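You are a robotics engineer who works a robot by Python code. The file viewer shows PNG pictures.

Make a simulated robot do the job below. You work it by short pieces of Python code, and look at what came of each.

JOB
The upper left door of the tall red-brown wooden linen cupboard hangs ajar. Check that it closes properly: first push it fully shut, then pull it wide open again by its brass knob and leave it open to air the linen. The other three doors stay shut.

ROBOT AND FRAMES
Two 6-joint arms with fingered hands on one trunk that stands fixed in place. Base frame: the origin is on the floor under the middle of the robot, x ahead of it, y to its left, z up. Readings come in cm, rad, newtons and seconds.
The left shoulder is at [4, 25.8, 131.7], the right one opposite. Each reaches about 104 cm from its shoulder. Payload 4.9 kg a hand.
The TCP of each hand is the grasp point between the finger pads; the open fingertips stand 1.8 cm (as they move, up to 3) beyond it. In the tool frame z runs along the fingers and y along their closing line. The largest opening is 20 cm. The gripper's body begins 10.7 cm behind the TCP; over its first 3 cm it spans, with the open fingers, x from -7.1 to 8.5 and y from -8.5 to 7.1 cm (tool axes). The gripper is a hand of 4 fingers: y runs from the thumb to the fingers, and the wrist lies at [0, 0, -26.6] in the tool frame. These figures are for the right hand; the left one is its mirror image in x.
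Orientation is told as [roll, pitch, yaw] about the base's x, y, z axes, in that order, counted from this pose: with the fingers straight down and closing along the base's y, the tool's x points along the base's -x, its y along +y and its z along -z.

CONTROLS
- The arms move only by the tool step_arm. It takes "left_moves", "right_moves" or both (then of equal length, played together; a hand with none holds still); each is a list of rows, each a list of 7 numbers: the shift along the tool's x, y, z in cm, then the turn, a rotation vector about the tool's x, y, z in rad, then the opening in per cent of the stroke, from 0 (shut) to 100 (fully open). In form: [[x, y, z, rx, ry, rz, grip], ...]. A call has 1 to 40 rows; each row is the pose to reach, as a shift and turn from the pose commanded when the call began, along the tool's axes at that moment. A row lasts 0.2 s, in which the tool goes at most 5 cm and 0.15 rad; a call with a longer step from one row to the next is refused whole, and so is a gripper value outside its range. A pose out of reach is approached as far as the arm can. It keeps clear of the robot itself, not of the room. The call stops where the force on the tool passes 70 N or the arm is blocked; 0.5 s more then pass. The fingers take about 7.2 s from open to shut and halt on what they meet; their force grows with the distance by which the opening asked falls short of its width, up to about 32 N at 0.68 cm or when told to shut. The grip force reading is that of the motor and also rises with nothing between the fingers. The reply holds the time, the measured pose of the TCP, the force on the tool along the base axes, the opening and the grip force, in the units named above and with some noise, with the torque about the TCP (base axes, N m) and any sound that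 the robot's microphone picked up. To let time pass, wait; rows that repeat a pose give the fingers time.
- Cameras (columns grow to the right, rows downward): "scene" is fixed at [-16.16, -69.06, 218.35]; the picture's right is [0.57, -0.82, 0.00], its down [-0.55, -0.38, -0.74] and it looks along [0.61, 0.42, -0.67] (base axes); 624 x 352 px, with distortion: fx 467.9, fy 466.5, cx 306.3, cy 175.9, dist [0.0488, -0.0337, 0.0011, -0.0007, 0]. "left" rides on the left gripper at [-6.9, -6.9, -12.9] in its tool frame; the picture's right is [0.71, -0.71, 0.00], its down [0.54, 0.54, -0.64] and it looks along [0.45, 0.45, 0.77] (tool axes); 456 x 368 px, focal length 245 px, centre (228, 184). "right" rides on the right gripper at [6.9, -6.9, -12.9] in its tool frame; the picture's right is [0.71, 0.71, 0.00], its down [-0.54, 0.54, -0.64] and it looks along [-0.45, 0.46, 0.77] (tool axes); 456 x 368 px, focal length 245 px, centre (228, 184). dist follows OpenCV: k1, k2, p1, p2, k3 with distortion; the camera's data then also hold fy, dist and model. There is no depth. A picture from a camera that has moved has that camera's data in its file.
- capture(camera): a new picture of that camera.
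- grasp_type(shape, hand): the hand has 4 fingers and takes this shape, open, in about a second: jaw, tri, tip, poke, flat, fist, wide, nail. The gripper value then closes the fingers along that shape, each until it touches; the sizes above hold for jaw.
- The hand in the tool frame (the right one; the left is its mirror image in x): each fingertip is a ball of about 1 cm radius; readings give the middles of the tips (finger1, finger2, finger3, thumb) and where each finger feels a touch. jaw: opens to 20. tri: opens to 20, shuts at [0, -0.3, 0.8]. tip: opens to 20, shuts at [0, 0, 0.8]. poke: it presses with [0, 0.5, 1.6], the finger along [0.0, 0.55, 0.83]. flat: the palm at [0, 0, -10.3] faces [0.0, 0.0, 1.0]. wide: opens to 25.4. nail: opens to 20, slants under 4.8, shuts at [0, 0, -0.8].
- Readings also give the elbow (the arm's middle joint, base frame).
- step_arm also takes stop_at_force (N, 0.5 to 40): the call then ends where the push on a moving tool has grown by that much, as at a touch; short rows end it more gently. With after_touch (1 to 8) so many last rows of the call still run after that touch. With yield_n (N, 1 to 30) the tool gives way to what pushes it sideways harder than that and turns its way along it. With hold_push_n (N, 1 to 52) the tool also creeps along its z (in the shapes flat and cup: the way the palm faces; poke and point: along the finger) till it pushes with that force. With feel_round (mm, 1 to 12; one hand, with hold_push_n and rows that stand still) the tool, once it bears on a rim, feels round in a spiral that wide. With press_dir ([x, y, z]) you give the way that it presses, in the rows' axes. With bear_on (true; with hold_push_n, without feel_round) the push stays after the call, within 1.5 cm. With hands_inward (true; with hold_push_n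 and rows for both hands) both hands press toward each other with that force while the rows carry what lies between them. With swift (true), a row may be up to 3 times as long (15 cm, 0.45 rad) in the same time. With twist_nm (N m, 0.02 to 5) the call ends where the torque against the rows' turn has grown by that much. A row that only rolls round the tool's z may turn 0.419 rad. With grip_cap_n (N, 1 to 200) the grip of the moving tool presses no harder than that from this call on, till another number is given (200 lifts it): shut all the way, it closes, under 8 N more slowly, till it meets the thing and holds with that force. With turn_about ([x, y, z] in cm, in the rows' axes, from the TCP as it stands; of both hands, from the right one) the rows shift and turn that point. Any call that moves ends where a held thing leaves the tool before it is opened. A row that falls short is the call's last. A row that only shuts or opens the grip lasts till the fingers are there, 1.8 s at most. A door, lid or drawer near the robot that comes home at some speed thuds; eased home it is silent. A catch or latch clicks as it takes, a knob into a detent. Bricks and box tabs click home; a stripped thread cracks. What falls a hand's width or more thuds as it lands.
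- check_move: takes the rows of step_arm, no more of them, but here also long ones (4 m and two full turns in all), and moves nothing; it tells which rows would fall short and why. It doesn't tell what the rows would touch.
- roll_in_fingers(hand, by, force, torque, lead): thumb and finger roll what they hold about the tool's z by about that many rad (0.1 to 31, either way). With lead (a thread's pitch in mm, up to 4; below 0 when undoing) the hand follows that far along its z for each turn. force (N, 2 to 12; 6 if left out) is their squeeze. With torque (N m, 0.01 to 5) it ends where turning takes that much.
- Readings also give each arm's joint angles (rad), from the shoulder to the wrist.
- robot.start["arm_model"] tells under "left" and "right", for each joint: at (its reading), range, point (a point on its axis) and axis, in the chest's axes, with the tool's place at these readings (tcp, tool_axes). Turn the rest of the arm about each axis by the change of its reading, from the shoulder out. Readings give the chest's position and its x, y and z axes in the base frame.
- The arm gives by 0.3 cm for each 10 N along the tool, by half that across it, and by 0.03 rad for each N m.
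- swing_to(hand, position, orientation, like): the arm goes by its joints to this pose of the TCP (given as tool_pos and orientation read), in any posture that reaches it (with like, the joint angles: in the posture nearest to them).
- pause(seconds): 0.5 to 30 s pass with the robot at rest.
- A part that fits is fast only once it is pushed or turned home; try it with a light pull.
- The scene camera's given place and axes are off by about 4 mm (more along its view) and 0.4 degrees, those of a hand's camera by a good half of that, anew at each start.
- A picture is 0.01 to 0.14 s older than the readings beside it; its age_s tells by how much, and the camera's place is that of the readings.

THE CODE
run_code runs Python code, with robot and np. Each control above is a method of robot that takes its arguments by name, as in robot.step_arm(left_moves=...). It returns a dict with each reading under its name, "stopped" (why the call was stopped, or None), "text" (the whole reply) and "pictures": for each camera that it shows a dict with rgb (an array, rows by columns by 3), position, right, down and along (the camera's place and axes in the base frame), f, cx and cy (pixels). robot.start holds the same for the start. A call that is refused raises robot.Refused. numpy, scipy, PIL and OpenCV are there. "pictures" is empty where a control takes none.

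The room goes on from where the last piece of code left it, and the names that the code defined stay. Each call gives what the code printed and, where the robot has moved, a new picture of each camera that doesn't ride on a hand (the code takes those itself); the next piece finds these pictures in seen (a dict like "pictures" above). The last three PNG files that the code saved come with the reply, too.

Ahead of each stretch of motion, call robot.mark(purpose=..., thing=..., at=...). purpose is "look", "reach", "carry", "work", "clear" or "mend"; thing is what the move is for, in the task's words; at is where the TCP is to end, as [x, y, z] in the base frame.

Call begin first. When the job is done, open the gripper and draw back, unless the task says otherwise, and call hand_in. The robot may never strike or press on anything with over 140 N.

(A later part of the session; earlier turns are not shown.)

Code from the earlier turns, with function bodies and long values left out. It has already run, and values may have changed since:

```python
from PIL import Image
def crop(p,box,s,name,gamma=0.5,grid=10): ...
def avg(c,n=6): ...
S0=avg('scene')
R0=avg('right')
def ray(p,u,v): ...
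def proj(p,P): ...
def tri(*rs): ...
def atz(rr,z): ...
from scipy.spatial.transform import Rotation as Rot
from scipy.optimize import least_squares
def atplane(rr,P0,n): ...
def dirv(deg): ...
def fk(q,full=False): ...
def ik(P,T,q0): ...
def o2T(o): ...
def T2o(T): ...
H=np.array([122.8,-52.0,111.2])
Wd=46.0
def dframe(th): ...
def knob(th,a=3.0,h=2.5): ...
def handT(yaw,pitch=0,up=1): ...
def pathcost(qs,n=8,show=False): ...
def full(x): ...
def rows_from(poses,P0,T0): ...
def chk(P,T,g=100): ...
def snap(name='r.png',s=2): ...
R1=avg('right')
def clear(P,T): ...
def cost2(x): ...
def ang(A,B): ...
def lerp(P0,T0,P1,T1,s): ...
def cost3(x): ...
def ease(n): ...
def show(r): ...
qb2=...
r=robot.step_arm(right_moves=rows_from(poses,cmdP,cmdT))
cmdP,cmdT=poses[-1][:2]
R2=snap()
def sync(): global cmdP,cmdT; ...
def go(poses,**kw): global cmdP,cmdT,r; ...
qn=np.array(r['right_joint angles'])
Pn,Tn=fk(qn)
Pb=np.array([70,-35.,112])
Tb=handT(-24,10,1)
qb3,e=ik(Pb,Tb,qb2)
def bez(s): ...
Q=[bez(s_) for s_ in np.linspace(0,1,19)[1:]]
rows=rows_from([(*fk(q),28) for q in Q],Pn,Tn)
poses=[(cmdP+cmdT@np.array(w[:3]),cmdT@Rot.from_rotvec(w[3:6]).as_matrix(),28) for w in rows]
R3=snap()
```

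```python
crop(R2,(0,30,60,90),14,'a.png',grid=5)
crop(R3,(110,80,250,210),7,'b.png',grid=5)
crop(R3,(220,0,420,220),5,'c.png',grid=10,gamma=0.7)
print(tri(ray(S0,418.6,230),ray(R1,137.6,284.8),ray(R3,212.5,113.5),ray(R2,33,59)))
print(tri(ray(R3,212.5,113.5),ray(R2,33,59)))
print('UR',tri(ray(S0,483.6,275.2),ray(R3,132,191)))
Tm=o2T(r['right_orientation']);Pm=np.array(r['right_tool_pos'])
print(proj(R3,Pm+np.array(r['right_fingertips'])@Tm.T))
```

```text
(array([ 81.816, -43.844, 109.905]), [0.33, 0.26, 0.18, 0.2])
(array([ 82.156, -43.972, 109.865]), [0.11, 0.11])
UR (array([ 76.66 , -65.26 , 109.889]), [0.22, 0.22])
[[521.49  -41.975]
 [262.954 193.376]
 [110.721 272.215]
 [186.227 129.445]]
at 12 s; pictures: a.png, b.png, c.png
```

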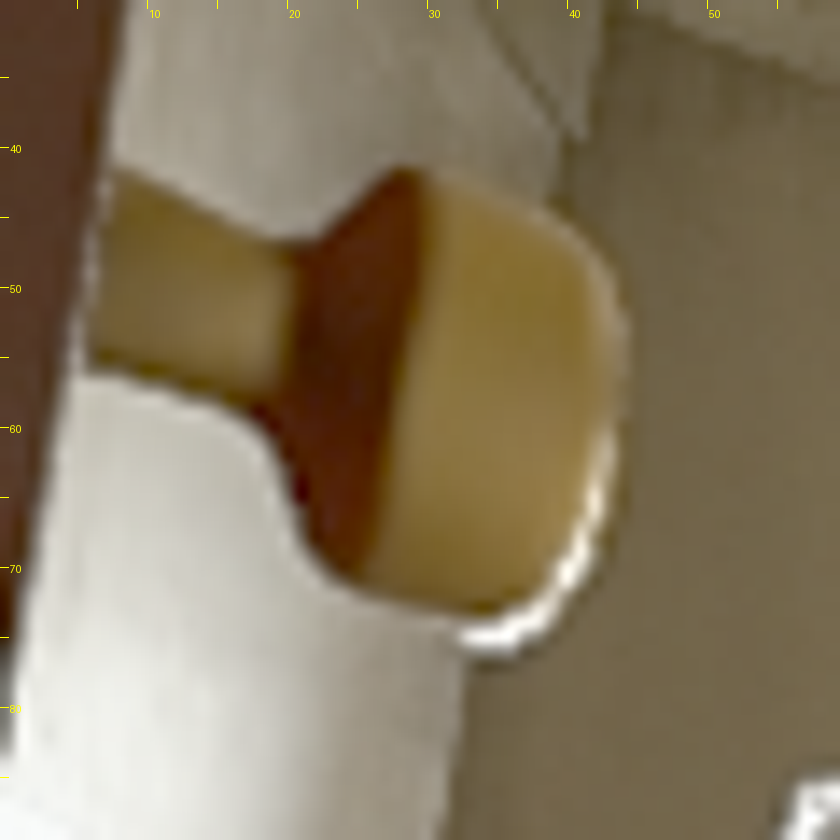

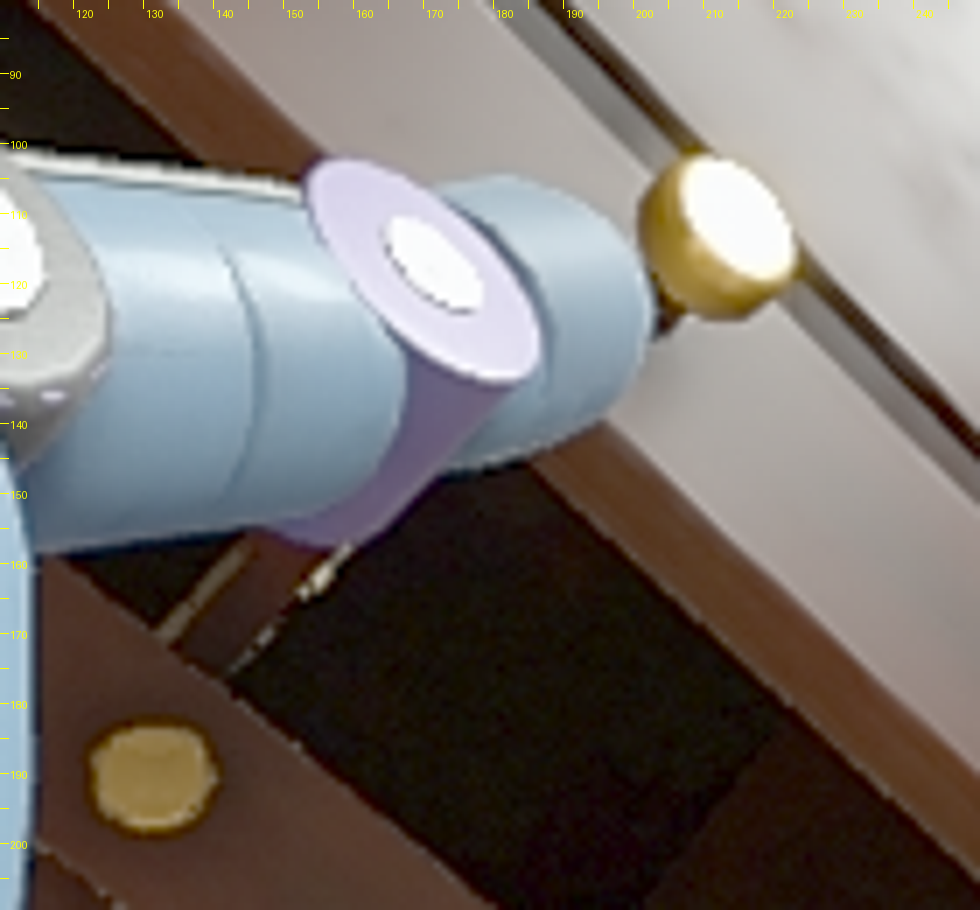

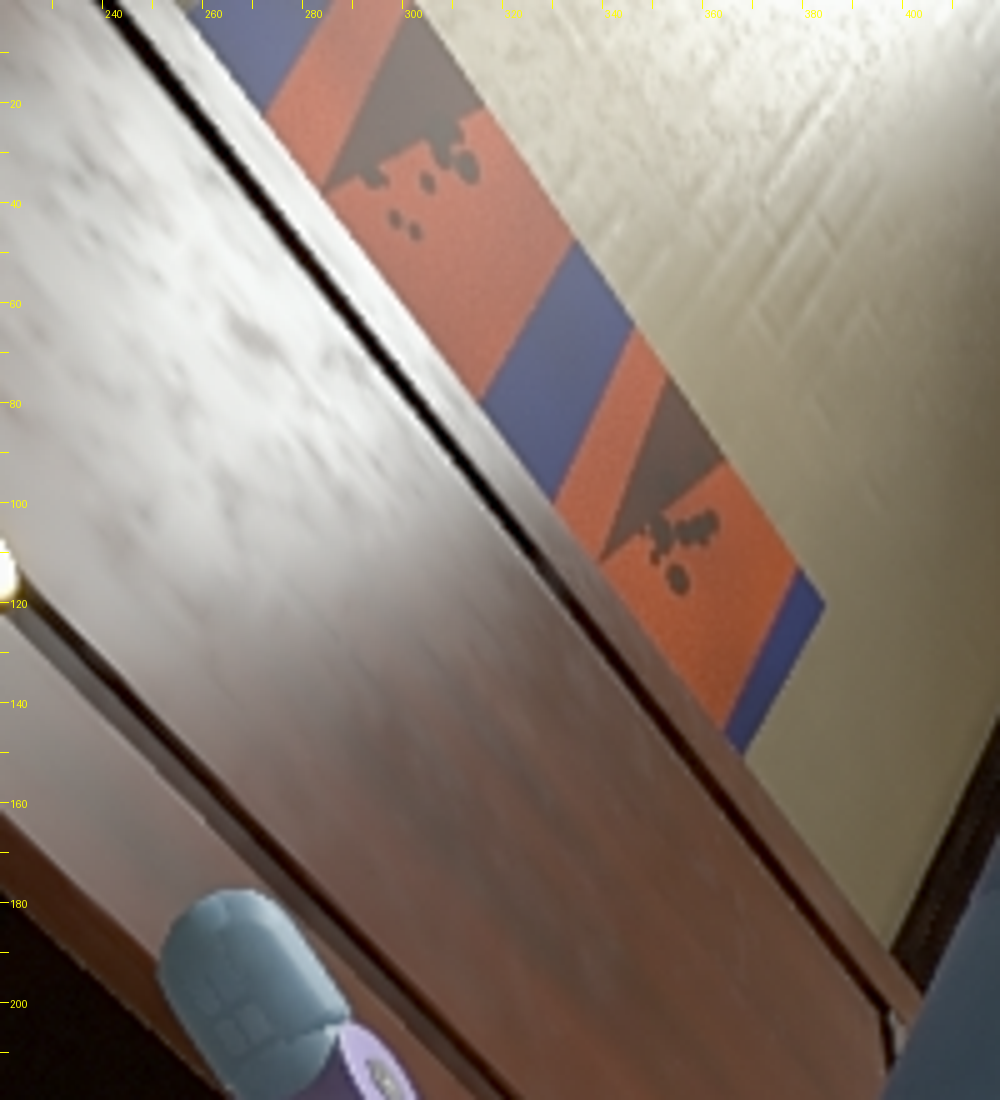

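```python
def cam_corr(p,c):
    B=np.array([p['right'],p['down'],p['along']]).T
    B2=B@Rot.from_rotvec(c[3:]).as_matrix()
    q=dict(p);q['position']=p['position']+B@c[:3];q['right'],q['down'],q['along']=B2.T;return q
names=['hx','hy','al','th','W','a','h','zk','zb','zl','t','gap']
x0=np.r_[122.8,-52,18.3,25.7,45.5,3,2.5,110,81,65,1.9,0.3,np.zeros(12)]
Z=np.array([0,0,1.])
tipsR3=Pm+(np.array(r['right_fingertips'])+np.array([[0,0,0],[0,.1,-.22],[0,0,0],[0,-.1,-.22]]))@Tm.T
extra=[]
def resid(x,verbose=False):
    hx,hy,al,th,W,a,h,zk,zb,zl,t,gap=x[:12];cs,ch=x[12:18],x[18:24]
    cam=lambda p:cam_corr(p,cs if 'dist' in p else ch)
    Hh=np.array([hx,hy,0])
    def pt(th,u,v,z): return Hh+dirv(180+al-th)*u+dirv(90+al-th)*v+Z*z
    out=[]
    def P_(p,X,uv,s=0.7): out.extend((proj(cam(p),X)[0]-uv)/s)
    def L_(p,X,d,uvs,s=0.8):
        c=cam(p)
        n=np.cross(X-c['position'],d);n/=np.linalg.norm(n)
        for uv in uvs: out.append(ray(c,*uv)[1]@n*c['f']/s)
    K=pt(th,W-a,h,zk)
    P_(S0,K,(418.4,230));P_(R1,K,(137.8,284.8));P_(R2,K,(33.3,59),1.5);P_(R3,K,(212,113.3))
    K=pt(0,W+gap+a,h,zk);P_(S0,K,(483.4,275.2));P_(R3,K,(131.3,190.4))
    K=pt(0,W-a,h,zl);P_(S0,K,(450.8,338.5));P_(R0,K,(117.8,150))
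    P_(R0,pt(0,W+gap+a,h,zl),(112.8,133.5))
    P_(R0,pt(0,W+gap+a,0,zl),(104.8,133.7));P_(R0,pt(0,W-a,0,zl),(110,150));P_(S0,pt(0,W+gap+a,0,zk),(492.5,276.6))
    K=pt(th,W,0,zb);P_(S0,K,(406,298));P_(R0,K,(160,182.5))
    P_(R0,pt(0,W+gap,0,zb),(88,167),1.2)
    L_(S0,K,Z,[(476.5,23.5),(423,230)]);L_(R3,K,Z,[(196,140),(250,188),(131,80)]);L_(R2,K,Z,[(8,30),(0.5,85)])
    L_(R3,pt(th,0,0,0),Z,[(256,0),(316,80),(367.5,151)])
    L_(R3,pt(0,W+gap,0,0),Z,[(120,160),(141,177),(178,209)])
    L_(S0,pt(th,0,-t,0),Z,[(555,0),(526,80),(489,178),(474,220)])
    L_(S0,pt(th,W,-t,zb),dirv(al-th),[(410,300.5),(465,233)])
    L_(S0,pt(th,W,-t,zb),Z,[(410,300.5),(485,25.5)]);L_(R3,pt(th,W,-t,zb),Z,[(185,146),(249,205)])
    out.extend(cs[:3]/[.4,.4,.7]);out.extend(cs[3:]/0.006);out.extend(ch[:3]/.22);out.extend(ch[3:]/0.004);out.append((gap-0.3)/0.1)
    P_(R3,tipsR3[1],(266,192.5),1.5);P_(R3,tipsR3[3],(181.5,125.5),1.5)
    for f in extra: f(locals())
    return np.array(out)
s=least_squares(resid,x0,x_scale='jac');X=s.x
sd=np.sqrt(np.diag(np.linalg.inv(s.jac.T@s.jac)))
for n_,v,e in zip(names,X,sd):print(n_,round(v,2),round(e,2))
print(X[12:],s.fun)
```

```text
hx 126.72 0.72
hy -51.09 0.24
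al 18.58 0.39
th 24.93 0.34
W 48.38 0.65
a 2.98 0.08
h 2.29 0.07
zk 110.12 0.09
zb 79.34 0.33
zl 64.05 0.4
t 1.86 0.1
gap 0.43 0.08
[-0.184 -0.198  0.091  0.001  0.003 -0.001  0.001  0.229  0.255  0.
  0.001  0.001] [ 0.246  0.125  0.181 -0.243 -0.29   0.414  0.54  -0.794  0.279 -0.755
  0.179 -0.453 -0.383  0.129 -1.034  0.04  -1.004  0.196  0.468 -0.361
  0.635 -0.205 -0.328 -0.004 -0.781 -0.073  1.056  0.141  0.128  0.845
  0.447  0.429 -0.629 -3.463  0.648  0.493 -0.465 -0.477 -0.447  0.954
 -0.452 -0.381  1.667 -0.17   0.239 -0.941 -0.769 -0.585  0.097 -0.389
  0.041  0.551  0.624 -0.46  -0.496  0.13   0.116  0.569 -0.14   0.003
  1.04   1.161  0.004  0.292  0.153  1.288 -1.107  0.403  1.251 -0.086]
at 12 s; pictures: none, as the robot has not moved
```

```python
s=least_squares(resid,X,x_scale='jac',loss='soft_l1');X=s.x;print(dict(zip(names,X.round(2))))
def setmodel(X):
    global H,AL,RK,HK,Wd
    H=np.array([X[0],X[1],X[7]]);AL=X[2];Wd=X[4];RK=X[4]-X[5];HK=X[6]
setmodel(X)
c=cam_corr(R3,X[18:24])
for w in (1.0,1.3):
  for uv in [(171.5,117),(97,110),(297,216),(326,274)]:
    print(w,Tm.T@(atplane(ray(c,*uv),Pm+w*Tm[:,0],Tm[:,0])-Pm))
def dframe(th): return dirv(180+AL-th),dirv(90+AL-th)
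def dpt(th,du=0,h=None):
    e,n=dframe(th);return H+e*(RK+du)+n*(HK if h is None else h)
c2=cam_corr(R2,X[18:24]);e,n=dframe(X[3]);K=dpt(X[3],0,0);v=K-c2['position'];v-=n*(v@n);v/=np.linalg.norm(v)
for uv in [(8,41.5),(20,46.5),(28,41),(38,44),(43,49),(44,60),(40,72),(35,76.5),(24,71.5),(18,60),(5,56)]:
    P=atplane(ray(c2,*uv),K,v)-K;print(uv,'h',round(P@n,2),'r',round(np.linalg.norm(P-n*(P@n)),2))
def pose(th,rel,psi,du=0,h=None):
    e,n=dframe(th);ps=np.radians(psi);rl=np.radians(rel)
    y=np.cos(ps)*Z-np.sin(ps)*e;t=-np.cos(ps)*e-np.sin(ps)*Z
    z=-np.cos(rl)*n+np.sin(rl)*t;T=np.array([np.cross(y,z),y,z]).T
    return dpt(th,0,h)-du*t-0.8*z,T
for psi in (10,20,30):
    print('psi',psi)
    for th in (25,40,50,55,60,65,70,73,76):
        q=np.array([.6,-.2,0,1.3,-.8,-1,1.2]);ok=None
        for rel in range(20,170,3):
            P,T=pose(th,rel,psi,0.5);Wr=P-26.6*T[:,2]
            if np.linalg.norm(Wr-[4,-25.8,131.7])>77: continue
            q,e_=ik(P,T,q)
            if e_<0.05 and q[1]>max(-0.385,-0.11-0.24*q[0])+0.005: ok=rel;break
        print(th,ok,q)
```

```text
{'hx': np.float64(126.71), 'hy': np.float64(-51.05), 'al': np.float64(18.64), 'th': np.float64(24.9), 'W': np.float64(48.42), 'a': np.float64(3.0), 'h': np.float64(2.33), 'zk': np.float64(110.12), 'zb': np.float64(79.38), 'zl': np.float64(64.13), 't': np.float64(1.8), 'gap': np.float64(0.39)}
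1.0 [ 1.    -4.909 -1.475]
1.0 [ 1.    -7.406 -4.739]
1.0 [ 1.     6.057 -0.99 ]
1.0 [ 1.     7.798 -4.778]
1.3 [ 1.3   -5.002 -2.077]
1.3 [ 1.3   -7.367 -5.17 ]
1.3 [ 1.3    5.389 -1.617]
1.3 [ 1.3    7.039 -5.207]
(8, 41.5) h 0.44 r 0.64
(20, 46.5) h 1.25 r 0.63
(28, 41) h 1.7 r 1.36
(38, 44) h 2.42 r 1.47
(43, 49) h 2.84 r 1.24
(44, 60) h 3.1 r 0.33
(40, 72) h 3.01 r 0.86
(35, 76.5) h 2.72 r 1.43
(24, 71.5) h 1.87 r 1.33
(18, 60) h 1.31 r 0.54
(5, 56) h 0.43 r 0.62
psi 10
25 20 [ 0.914 -0.127  0.     0.739 -1.047 -1.728  1.842]
40 41 [ 1.083 -0.262  0.     0.445 -1.032 -1.77   2.004]
50 62 [ 1.132 -0.323  0.     0.369 -1.085 -1.597  1.978]
55 74 [ 1.134 -0.341  0.     0.369 -1.129 -1.462  1.933]
60 89 [ 1.042 -0.349  0.     0.536 -1.181 -1.239  1.771]
65 101 [ 1.119 -0.341  0.     0.398 -1.231 -1.091  1.809]
70 119 [ 1.048 -0.307  0.     0.523 -1.246 -0.778  1.629]
73 128 [ 1.11  -0.281  0.     0.407 -1.329 -0.63   1.684]
76 143 [ 1.113 -0.221  0.     0.391 -1.402 -0.32   1.628]
psi 20
25 20 [ 0.937 -0.126  0.     0.739 -0.972 -1.759  1.661]
40 41 [ 1.124 -0.258  0.     0.45  -0.888 -1.807  1.835]
50 62 [ 1.175 -0.316  0.     0.397 -0.883 -1.638  1.808]
55 74 [ 1.174 -0.334  0.     0.414 -0.896 -1.506  1.76 ]
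60 89 [ 1.089 -0.34   0.     0.575 -0.903 -1.309  1.608]
65 101 [ 1.145 -0.333  0.     0.471 -0.928 -1.142  1.62 ]
70 116 [ 1.152 -0.308  0.     0.445 -0.951 -0.899  1.557]
73 128 [ 1.117 -0.275  0.     0.49  -0.918 -0.683  1.428]
76 140 [ 1.158 -0.231  0.     0.389 -0.949 -0.431  1.384]
psi 30
25 20 [ 0.976 -0.124  0.     0.709 -0.894 -1.803  1.505]
40 44 [ 1.105 -0.25   0.     0.573 -0.744 -1.822  1.599]
50 65 [ 1.164 -0.3    0.     0.528 -0.673 -1.673  1.591]
55 77 [ 1.168 -0.312  0.     0.54  -0.65  -1.55   1.554]
60 89 [ 1.189 -0.315  0.     0.51  -0.639 -1.4    1.532]
65 101 [ 1.239 -0.308  0.     0.414 -0.653 -1.215  1.533]
70 116 [ 1.221 -0.287  0.     0.423 -0.652 -0.972  1.45 ]
73 128 [ 1.168 -0.256  0.     0.489 -0.594 -0.769  1.306]
76 140 [ 1.189 -0.217  0.     0.406 -0.554 -0.509  1.187]
at 12 s; pictures: none, as the robot has not moved
```

```python
PSI=12;th0=X[3]
Pq,Tq=pose(th0,34,PSI,0,1.6);Pw,_=pose(th0,40,PSI,1.5,8.5)
poses=[]
for s_ in ease(13):
    P=(1-s_)**2*cmdP+2*s_*(1-s_)*Pw+s_**2*Pq
    poses.append((P,lerp(cmdP,cmdT,Pq,Tq,s_**1.3)[1],28))
for s_ in ease(22):
    th=th0+0.75+(3.5-th0-0.75)*s_
    poses.append((*pose(th,34+(1-34)*s_,PSI,0,1.0),28))
def audit(poses):
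    q=np.array(r['right_joint angles'])
    for P,T,g in poses:
        q,e_=ik(P,T,q)
        print(P,q,round(e_,2),'q2 margin',round(q[1]+0.11+0.24*q[0],3),'side tip off front',round((P+T@[-14.6,0,-1.33]-H)@dframe(0)[1]-1,1))
audit(poses[::3])
t=robot.check_move(right_moves=rows_from(poses,cmdP,cmdT))['text'];print(t)
if t.startswith('every row'):
    robot.mark(purpose='reach',thing='upper left door of the linen cupboard',at=[float(v) for v in poses[12][0]])
    go(poses[:13]);R4=snap('r4.png')
    if r['stopped'] is None and np.linalg.norm(r['right_wrist_force'])<5 and np.linalg.norm(cmdP-poses[12][0])<0.3:
        robot.mark(purpose='work',thing='upper left door of the linen cupboard',at=[float(v) for v in pose(0,1,PSI,0,1.0)[0]])
        go(poses[13:]);R5=snap()
```

```text
[ 70.927 -35.176 111.899] [ 0.162 -0.069  0.     2.048 -0.306 -1.043  0.679] 0.0 q2 margin 0.08 side tip off front 22.1
[ 74.928 -36.338 111.321] [ 0.279 -0.102  0.     1.871 -0.494 -1.042  0.792] 0.0 q2 margin 0.075 side tip off front 21.0
[ 78.656 -38.55  110.747] [ 0.429 -0.124  0.     1.627 -0.752 -1.116  1.018] 0.0 q2 margin 0.089 side tip off front 20.0
[ 80.76  -41.425 110.371] [ 0.581 -0.116  0.     1.364 -0.93  -1.271  1.267] 0.0 q2 margin 0.133 side tip off front 19.5
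[ 81.375 -43.806 110.213] [ 0.694 -0.098  0.     1.16  -0.997 -1.413  1.442] 0.0 q2 margin 0.179 side tip off front 19.2
[ 81.205 -45.431 110.205] [ 0.708 -0.074  0.     1.133 -0.994 -1.431  1.466] 0.0 q2 margin 0.206 side tip off front 18.2
[ 81.029 -47.769 110.194] [ 0.716 -0.038  0.     1.111 -0.987 -1.433  1.481] 0.0 q2 margin 0.244 side tip off front 16.4
[ 80.979 -50.557 110.18 ] [ 0.734  0.004  0.     1.069 -0.984 -1.432  1.506] 0.0 q2 margin 0.29 side tip off front 14.3
[ 81.115 -53.523 110.165] [ 0.763  0.047  0.     1.005 -0.989 -1.427  1.543] 0.0 q2 margin 0.34 side tip off front 11.9
[ 81.433 -56.388 110.149] [ 0.805  0.085  0.     0.918 -1.005 -1.419  1.591] 0.0 q2 margin 0.388 side tip off front 9.6
[ 81.862 -58.88  110.136] [ 0.855  0.116  0.     0.815 -1.031 -1.408  1.646] 0.0 q2 margin 0.431 side tip off front 7.5
[ 82.277 -60.743 110.125] [ 0.906  0.136  0.     0.712 -1.06  -1.399  1.701] 0.0 q2 margin 0.464 side tip off front 5.9
every row is in reach
right fingertips at the last pose, as now bent (base frame): [[95.7, -55.9, 107.0], [83.4, -61.7, 113.8], [68.3, -63.8, 113.1], [81.9, -62.1, 106.4]]
stopped None t 14.9
right_tool_pos: [81.39, -43.86, 110.05]
right_orientation: [1.457, -0.177, -2.645]
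right_wrist_force: [0.8, -0.3, -0.6]
right_wrist_torque: [-0.05, -0.01, -0.02]
right_gripper_width: 5.66
right_gripper_force: 0.0
right_shape: tip
right_fingertips: [[14.59, -0.01, -1.32], [-0.03, 3.81, 0.79], [-14.59, -0.13, -1.34], [0.04, -3.66, 0.81]]
right_joint angles: [0.691, -0.098, 0.0, 1.162, -1.0, -1.41, 1.438]
right_elbow: [30.28, -22.35, 105.13]
right joints allow a turn about the tool's z of: [1.571, -4.363]
err [ 0.015 -0.054 -0.163] 0.006460464155269831
stopped None t 19.6
right_tool_pos: [82.3, -61.12, 110.11]
right_orientation: [1.566, -0.208, -2.861]
right_wrist_force: [0.3, 0.1, 0.0]
right_wrist_torque: [0.01, -0.02, 0.02]
right_gripper_width: 5.65
right_gripper_force: 0.1
right_shape: tip
right_fingertips: [[14.59, -0.01, -1.32], [-0.03, 3.81, 0.79], [-14.59, -0.13, -1.34], [0.04, -3.66, 0.81]]
right_joint angles: [0.922, 0.14, 0.0, 0.684, -1.068, -1.4, 1.717]
right_elbow: [35.66, -31.14, 111.7]
right joints allow a turn about the tool's z of: [1.222, -4.712]
err [-0.087  0.061 -0.013] 0.002510611410112536
at 20 s; pictures: scene, r4.png, r.png
```

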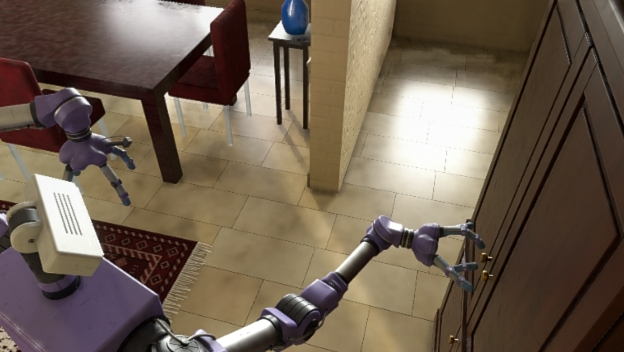

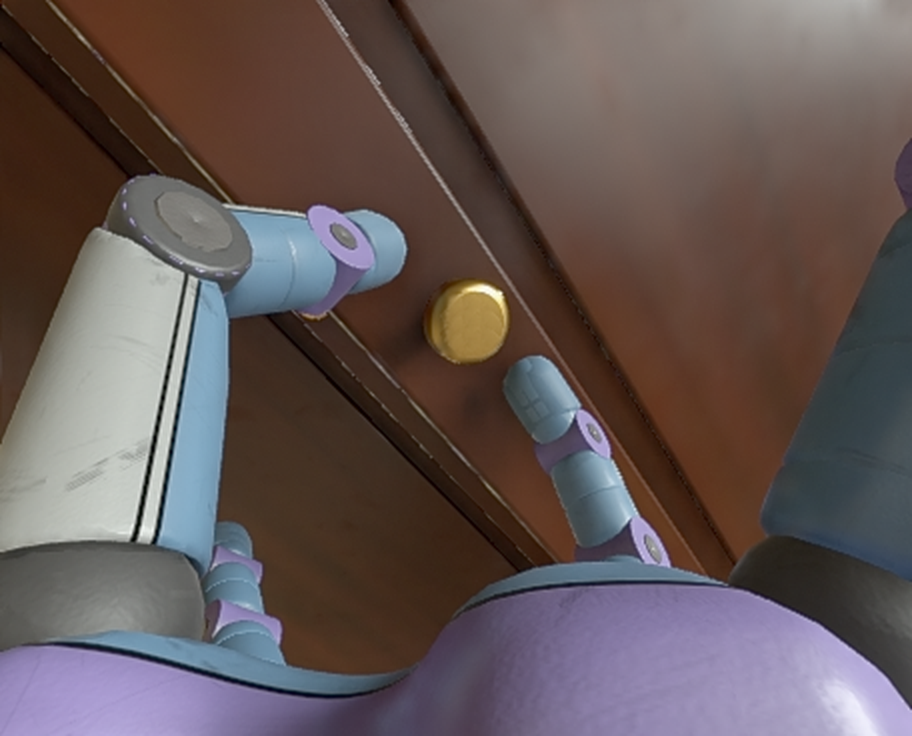

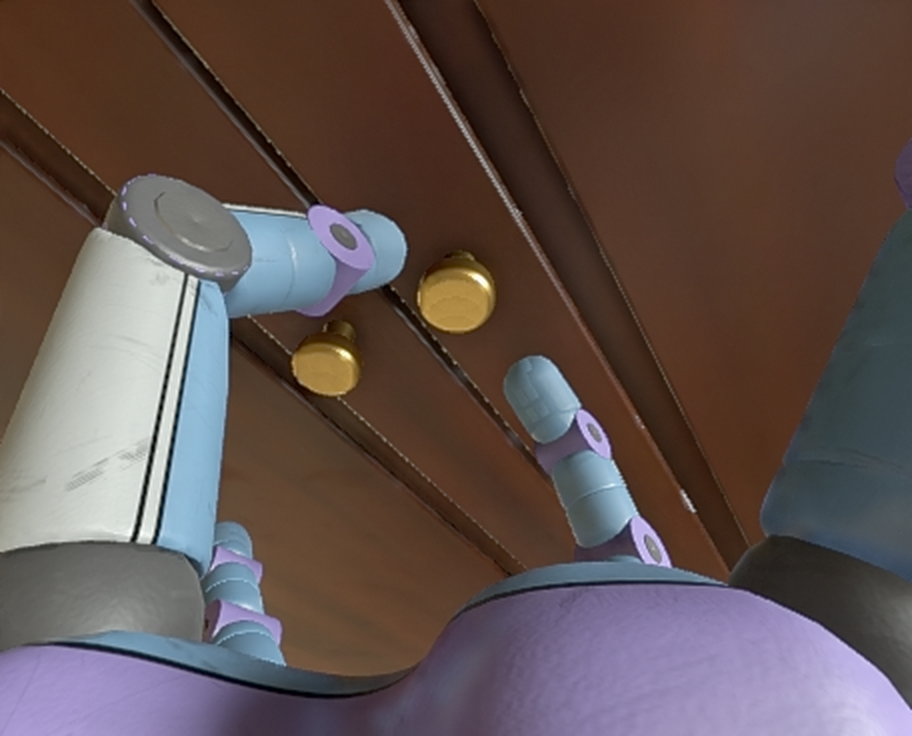

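```python
S5=avg('scene');crop(S5,(465,240,510,290),18,'a.png',grid=5)
from PIL import ImageDraw
def overlay(p,ths,box,s,name,X=None,gamma=0.6):
    X=globals()['X'] if X is None else X
    crop(p,box,s,name,gamma=gamma);im=Image.open(name);d=ImageDraw.Draw(im)
    c=cam_corr(p,X[12:18] if 'dist' in p else X[18:24])
    for th,du in ths:
        e,n=dframe(th)
        for h,rad in [(0,.65),(1.8,1.45),(2.7,1.45),(3.05,1.1)]:
            pts=np.array([dpt(th,du,h)+rad*(np.cos(a)*e+np.sin(a)*Z) for a in np.linspace(0,2*np.pi,30)])
            uv=(proj(c,pts)-box[:2]+.5)*s;d.line([tuple(v) for v in uv],fill='cyan')
    im.save(name)
overlay(R5,[(0,0),(0,6.39)],(130,100,280,220),7,'b.png')
overlay(R4,[(th0,0)],(190,120,280,200),9,'c.png')
```

```text
at 20 s; pictures: a.png, b.png, c.png
```

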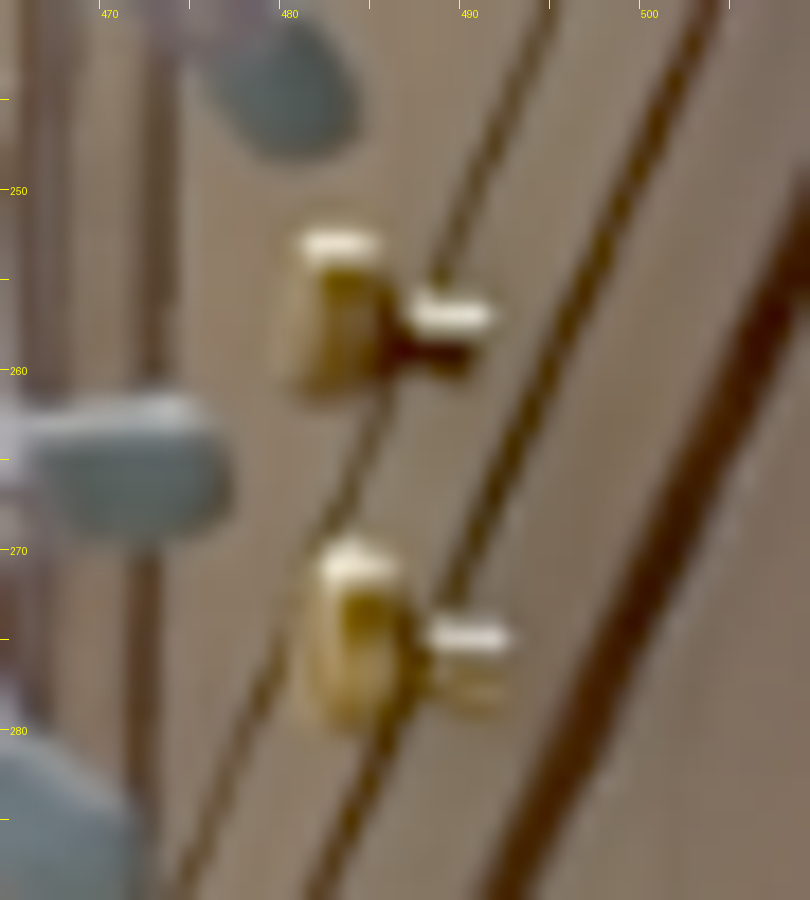

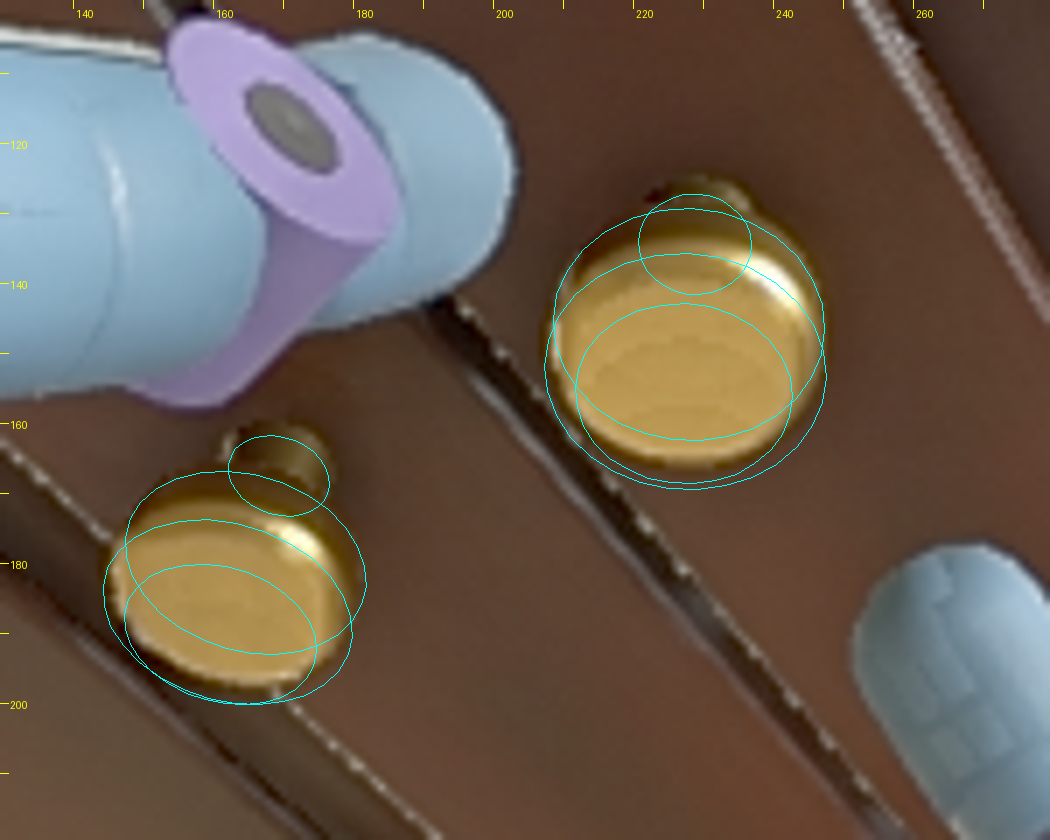

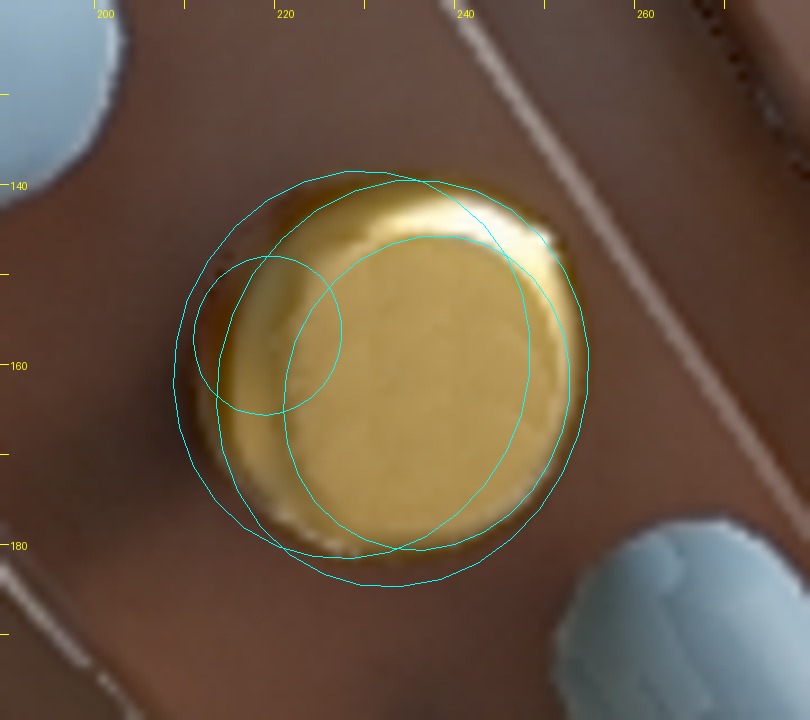

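```python
hs=[3.3,2.8,2.3,1.9,1.6,1.4,1.2,1.05,0.9,0.75,0.6,0.45,0.3,0.15,0.0,-0.15]
poses=[(*pose(0,0,PSI,0,h),22) for h in hs]
print(robot.check_move(right_moves=rows_from(poses,cmdP,cmdT))['text'])
robot.mark(purpose='work',thing='upper left door of the linen cupboard',at=[float(v) for v in pose(0,0,PSI,0,0.8)[0]])
go(poses,stop_at_force=5);R6=snap()
def tipsd(th):
    Tm=o2T(r['right_orientation']);Pm=np.array(r['right_tool_pos']);e,n=dframe(th)
    return (Pm+np.array(r['right_fingertips'])@Tm.T-dpt(th,0,0))@np.array([e,n,Z]).T
print(tipsd(0));r6=r
overlay(R6,[(0,0),(0,6.39)],(130,110,280,230),7,'b.png')
```

```text
every row is in reach
right fingertips at the last pose, as now bent (base frame): [[96.6, -59.1, 107.0], [84.5, -65.4, 113.8], [69.5, -68.2, 113.1], [83.0, -65.9, 106.4]]
stopped stopped in row 13 (right hand): the force on the tool changed by as much as was asked; the commanded pose now lies on the row's line, as far along as the tool got t 22.9
right_tool_pos: [83.15, -63.87, 110.07]
right_orientation: [1.574, -0.206, -2.822]
right_wrist_force: [-1.4, 1.7, -1.0]
right_wrist_torque: [0.03, 0.01, 0.01]
right_gripper_width: 4.24
right_gripper_force: 0.1
right_shape: tip
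right_fingertips: [[14.59, -0.01, -1.32], [0.02, 3.15, 0.77], [-14.59, -0.13, -1.34], [-0.01, -3.09, 0.73]]
right_touch: [-, [0.22, 2.97, 2.09], -, [0.08, -3.33, 1.96]]
right_joint angles: [0.929, 0.183, 0.0, 0.656, -1.087, -1.304, 1.705]
right_elbow: [35.18, -32.47, 112.13]
right joints allow a turn about the tool's z of: [1.222, -4.712]
stopped in row 13 (right hand): the force on the tool changed by as much as was asked; the commanded pose now lies on the row's line, as far along as the tool got
err [-0.319  1.083 -0.05 ] 0.0069370083256138255
[[-14.33    3.015  -3.048]
 [ -0.704   1.014   3.032]
 [ 14.257   3.201   2.803]
 [  0.601   1.042  -3.07 ]]
at 23 s; pictures: scene, r.png, b.png
```

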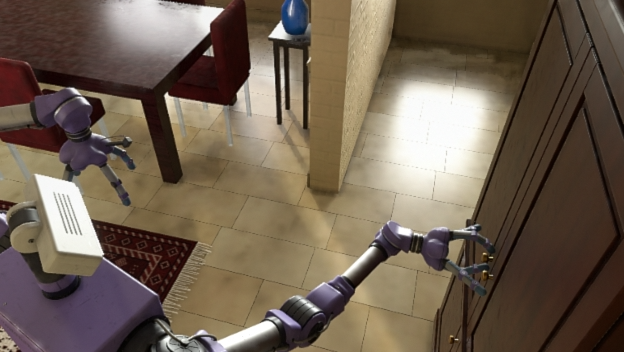

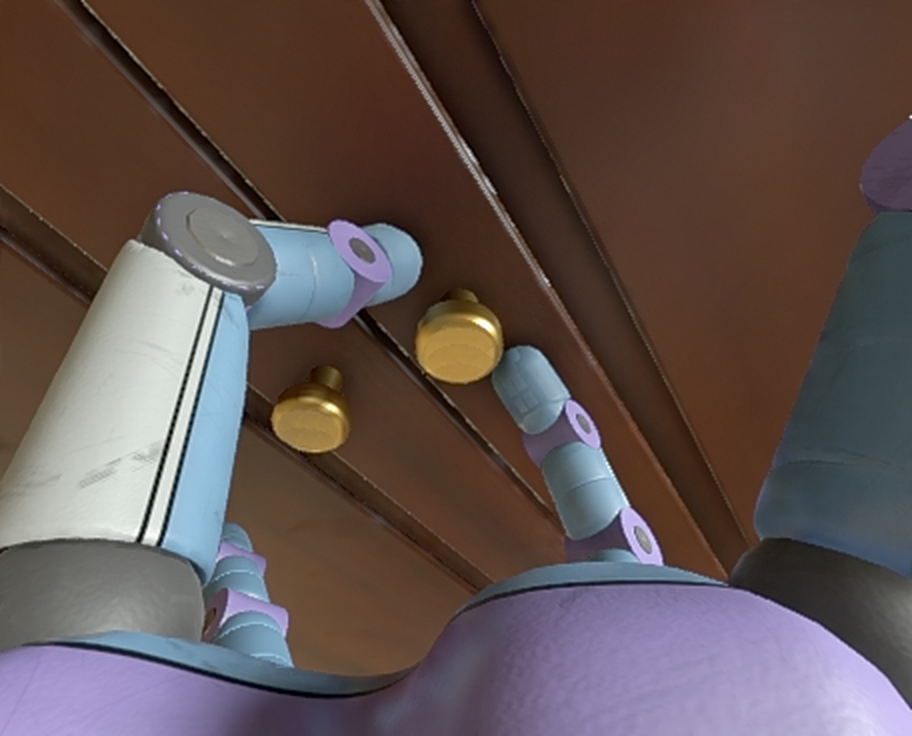

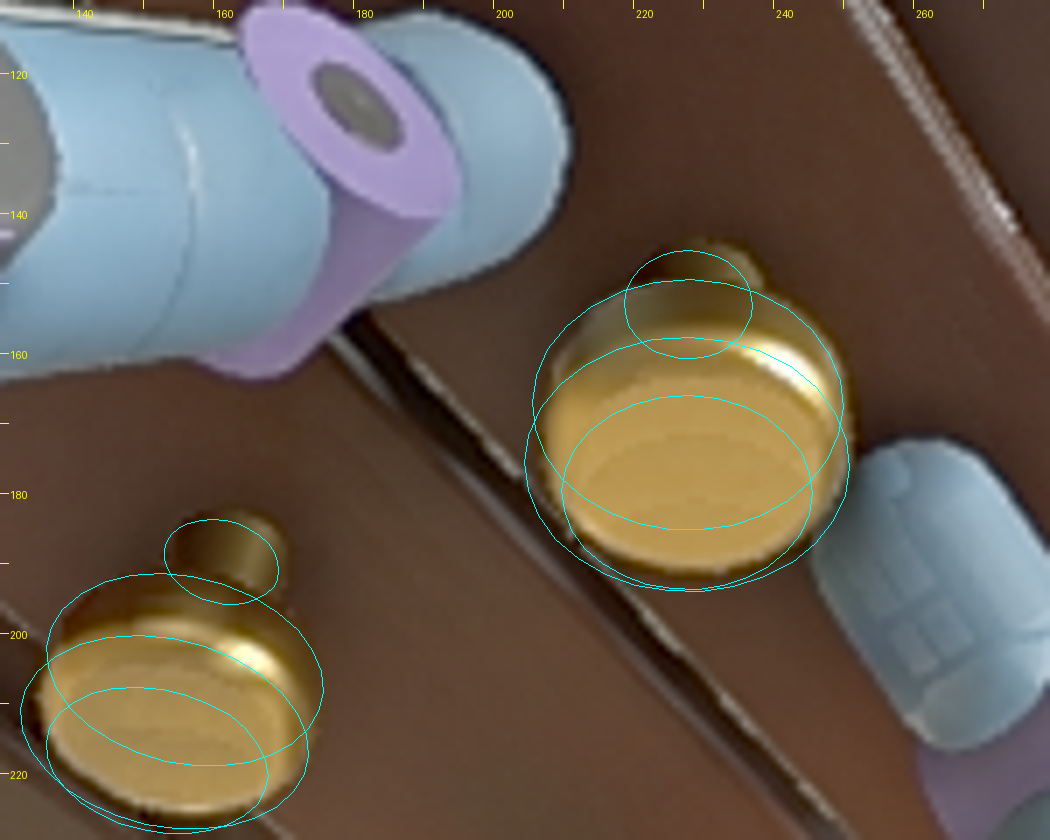

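```python
touch6=np.array(r6['right_tool_pos'])+o2T(r6['right_orientation'])@np.array([0.15,0,2.02])
def ex1(L):
    P_,pt,W,a,h,zk,gap,th=[L[k] for k in 'P_ pt W a h zk gap th'.split()]
    P_(R4,pt(th,W-a,h,zk),(232.8,160.3),1.2)
    K=pt(0,W-a,h,zk);P_(R5,K,(227.8,147),1.2);P_(R6,K,(229.3,170.3),1.2);P_(S5,K,(483,257))
    K=pt(0,W+a+gap,h,zk);P_(R5,K,(163.3,182.3),1.2);P_(R6,K,(155.5,208.5),1.2)
    P_(R6,pt(0,W+a+gap,0,zk),(162.5,188.5),1.2)
    L['out'].append((touch6-L['Hh'])@dirv(90+L['al'])/0.07)
extra=[ex1]
s=least_squares(resid,X,x_scale='jac',loss='soft_l1');X=s.x;setmodel(X)
sd=np.sqrt(np.diag(np.linalg.inv(s.jac.T@s.jac)))
for n_,v,e in zip(names,X,sd):print(n_,round(v,2),round(e,2))
print(X[12:]);print(tipsd(0))
overlay(R6,[(0,0),(0,2*X[5]+X[11])],(130,110,280,230),7,'b.png')
# finger-to-door clearance
def fclear(P,T,th,yt=2.6):
    e,n=dframe(th);best=9
    for sg in (1,-1):
        J=np.array([[0,sg*yt,.8],[0,sg*(yt+1.5),-1.7],[0,sg*(yt+3.7),-5.1],[0,sg*5,-11]])
        pts=np.vstack([np.linspace(J[i],J[i+1],12) for i in range(3)])
        Q=P+pts@T.T-H;u=Q@e-Wd;v=Q@n
        d=np.hypot(np.maximum(u,0),np.maximum(np.maximum(v,-1.8-v),0))-1.27
        best=min(best,d.min())
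    return best
for psi in (0,12):
  for th in (60,65,68,70,72,74,76):
    for du in (0,0.8,1.6,2.1):
        for rel in range(60,170,1):
            P,T=pose(th,rel,psi,du,2.4)
            if np.linalg.norm(P-26.6*T[:,2]-[4,-25.8,131.7])<77.0: break
        q,e_=ik(P,T,[1.1,-.3,0,.5,-1.1,-1,1.7])
        print(psi,th,du,rel,round(fclear(P,T,th,np.sqrt(2.6**2-du**2)),2),q,round(e_,2))
```

```text
hx 127.04 0.59
hy -51.13 0.17
al 18.7 0.35
th 24.89 0.34
W 48.66 0.57
a 3.03 0.07
h 2.33 0.07
zk 110.07 0.08
zb 79.22 0.3
zl 63.88 0.33
t 1.84 0.11
gap 0.41 0.13
[-0.056 -0.142 -0.257  0.001  0.003 -0.002 -0.012  0.251  0.15   0.001
  0.001 -0.   ]
[[-14.27    3.225  -2.996]
 [ -0.642   1.236   3.084]
 [ 14.317   3.437   2.855]
 [  0.663   1.265  -3.018]]
0 60 0 91 1.08 [ 1.034 -0.331  0.     0.432 -1.466 -1.181  1.989] 0.0
0 60 0.8 90 1.13 [ 1.034 -0.343  0.     0.427 -1.458 -1.216  2.002] 0.0
0 60 1.6 89 1.13 [ 1.037 -0.355  0.     0.419 -1.45  -1.253  2.017] 0.0
0 60 2.1 88 1.13 [ 1.059 -0.362  0.     0.376 -1.44  -1.292  2.051] 0.0
0 65 0 105 0.27 [ 1.05  -0.319  0.     0.407 -1.548 -0.985  1.955] 0.0
0 65 0.8 104 0.52 [ 1.052 -0.332  0.     0.399 -1.541 -1.022  1.968] 0.0
0 65 1.6 103 0.75 [ 1.057 -0.345  0.     0.386 -1.534 -1.059  1.984] 0.0
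0 65 2.1 103 0.86 [ 1.032 -0.353  0.     0.428 -1.53  -1.058  1.96 ] 0.0
0 68 0 114 -0.31 [ 1.072 -0.303  0.     0.371 -1.612 -0.851  1.955] 0.0
0 68 0.8 113 0.08 [ 1.073 -0.317  0.     0.365 -1.603 -0.889  1.965] 0.0
0 68 1.6 113 0.38 [ 1.035 -0.329  0.     0.43  -1.589 -0.887  1.922] 0.0
0 68 2.1 112 0.61 [ 1.052 -0.338  0.     0.396 -1.587 -0.926  1.951] 0.0
0 70 0 121 -0.76 [ 1.07  -0.286  0.     0.379 -1.662 -0.73   1.936] 0.0
0 70 0.8 120 -0.3 [ 1.068 -0.301  0.     0.379 -1.651 -0.766  1.939] 0.0
0 70 1.6 119 0.14 [ 1.069 -0.315  0.     0.373 -1.642 -0.803  1.948] 0.0
0 70 2.1 119 0.38 [ 1.046 -0.323  0.     0.411 -1.63  -0.803  1.92 ] 0.0
0 72 0 129 -1.22 [ 1.066 -0.262  0.     0.394 -1.726 -0.58   1.921] 0.0
0 72 0.8 128 -0.74 [ 1.058 -0.277  0.     0.403 -1.707 -0.614  1.911] 0.0
0 72 1.6 127 -0.21 [ 1.054 -0.293  0.     0.407 -1.693 -0.65   1.909] 0.0
0 72 2.1 126 0.13 [ 1.065 -0.303  0.     0.384 -1.692 -0.687  1.93 ] 0.0
0 74 0 138 -1.27 [ 1.082 -0.228  0.     0.371 -1.864 -0.412  1.984] 0.0
0 74 0.8 137 -1.16 [ 1.066 -0.244  0.     0.397 -1.815 -0.442  1.939] 0.0
0 74 1.6 135 -0.57 [ 1.079 -0.265  0.     0.369 -1.798 -0.51   1.956] 0.0
0 74 2.1 135 -0.22 [ 1.057 -0.272  0.     0.406 -1.77  -0.508  1.915] 0.0
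0 76 0 169 -1.27 [ 1.204 -0.057  0.     0.17  -1.172  0.425  0.904] 0.73
0 76 0.8 150 -1.27 [ 1.093 -0.183  0.     0.359 -2.331 -0.193  2.351] 0.0
0 76 1.6 147 -1.16 [ 1.086 -0.212  0.     0.367 -2.084 -0.266  2.13 ] 0.0
0 76 2.1 146 -0.7 [ 1.077 -0.224  0.     0.381 -2.01  -0.292  2.062] 0.0
12 60 0 88 1.13 [ 1.126 -0.339  0.     0.41  -1.132 -1.266  1.815] 0.0
12 60 0.8 87 1.13 [ 1.128 -0.351  0.     0.407 -1.127 -1.301  1.831] 0.0
12 60 1.6 86 1.13 [ 1.132 -0.363  0.     0.4   -1.122 -1.336  1.848] 0.0
12 60 2.1 86 1.13 [ 1.104 -0.371  0.     0.45  -1.121 -1.343  1.824] 0.0
12 65 0 102 0.19 [ 1.122 -0.33   0.     0.415 -1.175 -1.063  1.754] 0.0
12 65 0.8 101 0.45 [ 1.126 -0.344  0.     0.41  -1.172 -1.099  1.771] 0.0
12 65 1.6 100 0.7 [ 1.132 -0.356  0.     0.401 -1.17  -1.135  1.79 ] 0.0
12 65 2.1 100 0.82 [ 1.108 -0.364  0.     0.444 -1.165 -1.142  1.767] 0.0
12 68 0 111 -0.57 [ 1.128 -0.316  0.     0.401 -1.207 -0.922  1.725] 0.0
12 68 0.8 110 -0.16 [ 1.131 -0.33   0.     0.398 -1.205 -0.958  1.74 ] 0.0
12 68 1.6 109 0.24 [ 1.136 -0.344  0.     0.39  -1.204 -0.994  1.758] 0.0
12 68 2.1 109 0.47 [ 1.114 -0.352  0.     0.431 -1.195 -1.001  1.735] 0.0
12 70 0 118 -1.16 [ 1.115 -0.301  0.     0.422 -1.22  -0.8    1.675] 0.0
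12 70 0.8 117 -0.65 [ 1.115 -0.316  0.     0.424 -1.218 -0.837  1.688] 0.0
12 70 1.6 116 -0.14 [ 1.117 -0.33   0.     0.422 -1.218 -0.873  1.703] 0.0
12 70 2.1 115 0.21 [ 1.135 -0.34   0.     0.391 -1.226 -0.905  1.736] 0.0
12 72 0 125 -1.27 [ 1.126 -0.282  0.     0.398 -1.252 -0.675  1.66 ] 0.0
12 72 0.8 124 -1.13 [ 1.122 -0.297  0.     0.407 -1.246 -0.712  1.666] 0.0
12 72 1.6 123 -0.55 [ 1.121 -0.312  0.     0.41  -1.244 -0.749  1.678] 0.0
12 72 2.1 122 -0.13 [ 1.136 -0.322  0.     0.385 -1.253 -0.781  1.709] 0.0
12 74 0 133 -1.27 [ 1.14  -0.254  0.     0.365 -1.302 -0.521  1.652] 0.0
12 74 0.8 132 -1.27 [ 1.129 -0.271  0.     0.387 -1.283 -0.559  1.642] 0.0
12 74 1.6 131 -1.01 [ 1.123 -0.286  0.     0.401 -1.273 -0.597  1.643] 0.0
12 74 2.1 130 -0.52 [ 1.132 -0.298  0.     0.387 -1.281 -0.63   1.668] 0.0
12 76 0 145 -1.27 [ 1.136 -0.202  0.     0.36  -1.346 -0.259  1.585] 0.0
12 76 0.8 143 -1.27 [ 1.126 -0.224  0.     0.382 -1.313 -0.325  1.573] 0.0
12 76 1.6 141 -1.27 [ 1.126 -0.246  0.     0.386 -1.311 -0.389  1.596] 0.0
12 76 2.1 140 -0.99 [ 1.125 -0.259  0.     0.391 -1.308 -0.423  1.604] 0.0
at 23 s; pictures: b.png
```

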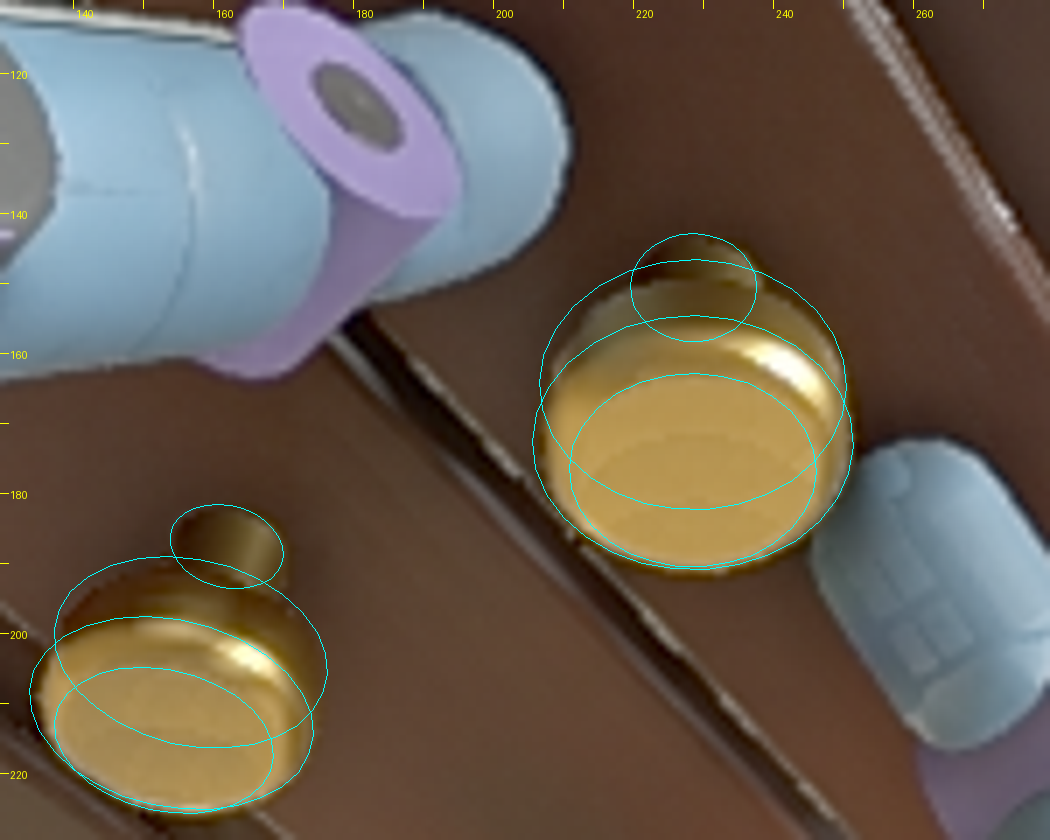

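```python
from scipy.interpolate import PchipInterpolator
PSI=6
def minrel(th,du,D=76.8,h=2.3):
    for rel in np.arange(0,170,0.25):
        P,T=pose(th,rel,PSI,du,h)
        if np.linalg.norm(P-26.6*T[:,2]-[4,-25.8,131.7])<D: return rel
DU=PchipInterpolator([0,45,55,62,68,72,74],[0.2,0.2,0.4,0.9,1.6,2.1,2.2])
tk=[0,10,20,30,40,50,55,60,65,70,72]
Dk=[76,76,76,76.3,76.6,76.8,76.9,76.9,77,77,77]
rk=[minrel(t,float(DU(t)),D) for t,D in zip(tk,Dk)];print(rk)
rk[0]=2;rk[1]=max(rk[1],8)
REL=PchipInterpolator(tk,rk)
arc=[(*pose(t,float(REL(t)),PSI,float(DU(t)),2.3),0) for t in np.linspace(0,72,37)]
audit(arc[::2])
print(robot.check_move(right_moves=rows_from(arc,cmdP,cmdT))['text'])
```

```text
[np.float64(0.0), np.float64(1.0), np.float64(10.75), np.float64(24.5), np.float64(42.25), np.float64(63.5), np.float64(75.25), np.float64(87.75), np.float64(101.0), np.float64(116.25), np.float64(123.0)]
[ 82.599 -62.897 110.091] [ 0.847  0.183  0.     0.805 -1.042 -1.278  1.719] 0.0 q2 margin 0.496 side tip off front 2.9
[ 81.849 -59.78  110.096] [ 0.82   0.136  0.     0.865 -1.032 -1.352  1.715] 0.0 q2 margin 0.443 side tip off front 6.4
[ 81.325 -56.616 110.099] [ 0.819  0.084  0.     0.876 -1.04  -1.434  1.739] 0.0 q2 margin 0.391 side tip off front 10.0
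[ 81.034 -53.42  110.101] [ 0.848  0.03   0.     0.83  -1.055 -1.532  1.799] 0.0 q2 margin 0.343 side tip off front 13.7
[ 80.975 -50.207 110.102] [ 0.911 -0.023  0.     0.719 -1.06  -1.648  1.899] 0.0 q2 margin 0.306 side tip off front 17.6
[ 81.134 -46.999 110.104] [ 1.003 -0.069  0.     0.553 -1.043 -1.765  2.026] 0.0 q2 margin 0.282 side tip off front 21.3
[ 81.479 -43.815 110.11 ] [ 1.05  -0.111  0.     0.468 -1.031 -1.819  2.089] 0.0 q2 margin 0.251 side tip off front 24.2
[ 82.011 -40.668 110.119] [ 1.028 -0.152  0.     0.511 -1.048 -1.807  2.063] 0.0 q2 margin 0.205 side tip off front 26.3
[ 82.762 -37.571 110.127] [ 1.033 -0.19   0.     0.503 -1.062 -1.795  2.061] 0.0 q2 margin 0.167 side tip off front 28.4
[ 83.722 -34.539 110.136] [ 1.042 -0.226  0.     0.486 -1.08  -1.768  2.058] 0.0 q2 margin 0.134 side tip off front 30.2
[ 84.884 -31.589 110.145] [ 1.054 -0.258  0.     0.464 -1.102 -1.726  2.051] 0.0 q2 margin 0.105 side tip off front 31.7
[ 86.245 -28.737 110.153] [ 1.067 -0.286  0.     0.442 -1.131 -1.667  2.038] 0.0 q2 margin 0.08 side tip off front 33.0
[ 87.778 -25.987 110.163] [ 1.075 -0.31   0.     0.427 -1.164 -1.59   2.016] 0.0 q2 margin 0.058 side tip off front 33.9
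[ 89.446 -23.326 110.178] [ 1.086 -0.328  0.     0.407 -1.201 -1.5    1.994] 0.0 q2 margin 0.042 side tip off front 34.6
[ 91.265 -20.771 110.195] [ 1.093 -0.341  0.     0.395 -1.243 -1.393  1.965] 0.0 q2 margin 0.031 side tip off front 35.0
[ 93.154 -18.257 110.227] [ 1.096 -0.349  0.     0.39  -1.288 -1.271  1.932] 0.0 q2 margin 0.024 side tip off front 35.4
[ 95.162 -15.81  110.266] [ 1.111 -0.35   0.     0.363 -1.338 -1.137  1.911] 0.0 q2 margin 0.027 side tip off front 35.6
[ 97.29  -13.434 110.314] [ 1.106 -0.342  0.     0.373 -1.395 -0.965  1.865] 0.0 q2 margin 0.034 side tip off front 35.5
[ 99.612 -11.214 110.357] [ 1.112 -0.319  0.     0.361 -1.471 -0.753  1.834] 0.0 q2 margin 0.058 side tip off front 35.1
every row is in reach
right fingertips at the last pose, as now bent (base frame): [[103.2, 2.9, 111.3], [100.3, -11.8, 113.4], [93.1, -24.5, 109.6], [99.9, -11.3, 107.2]]
at 23 s; pictures: scene
```

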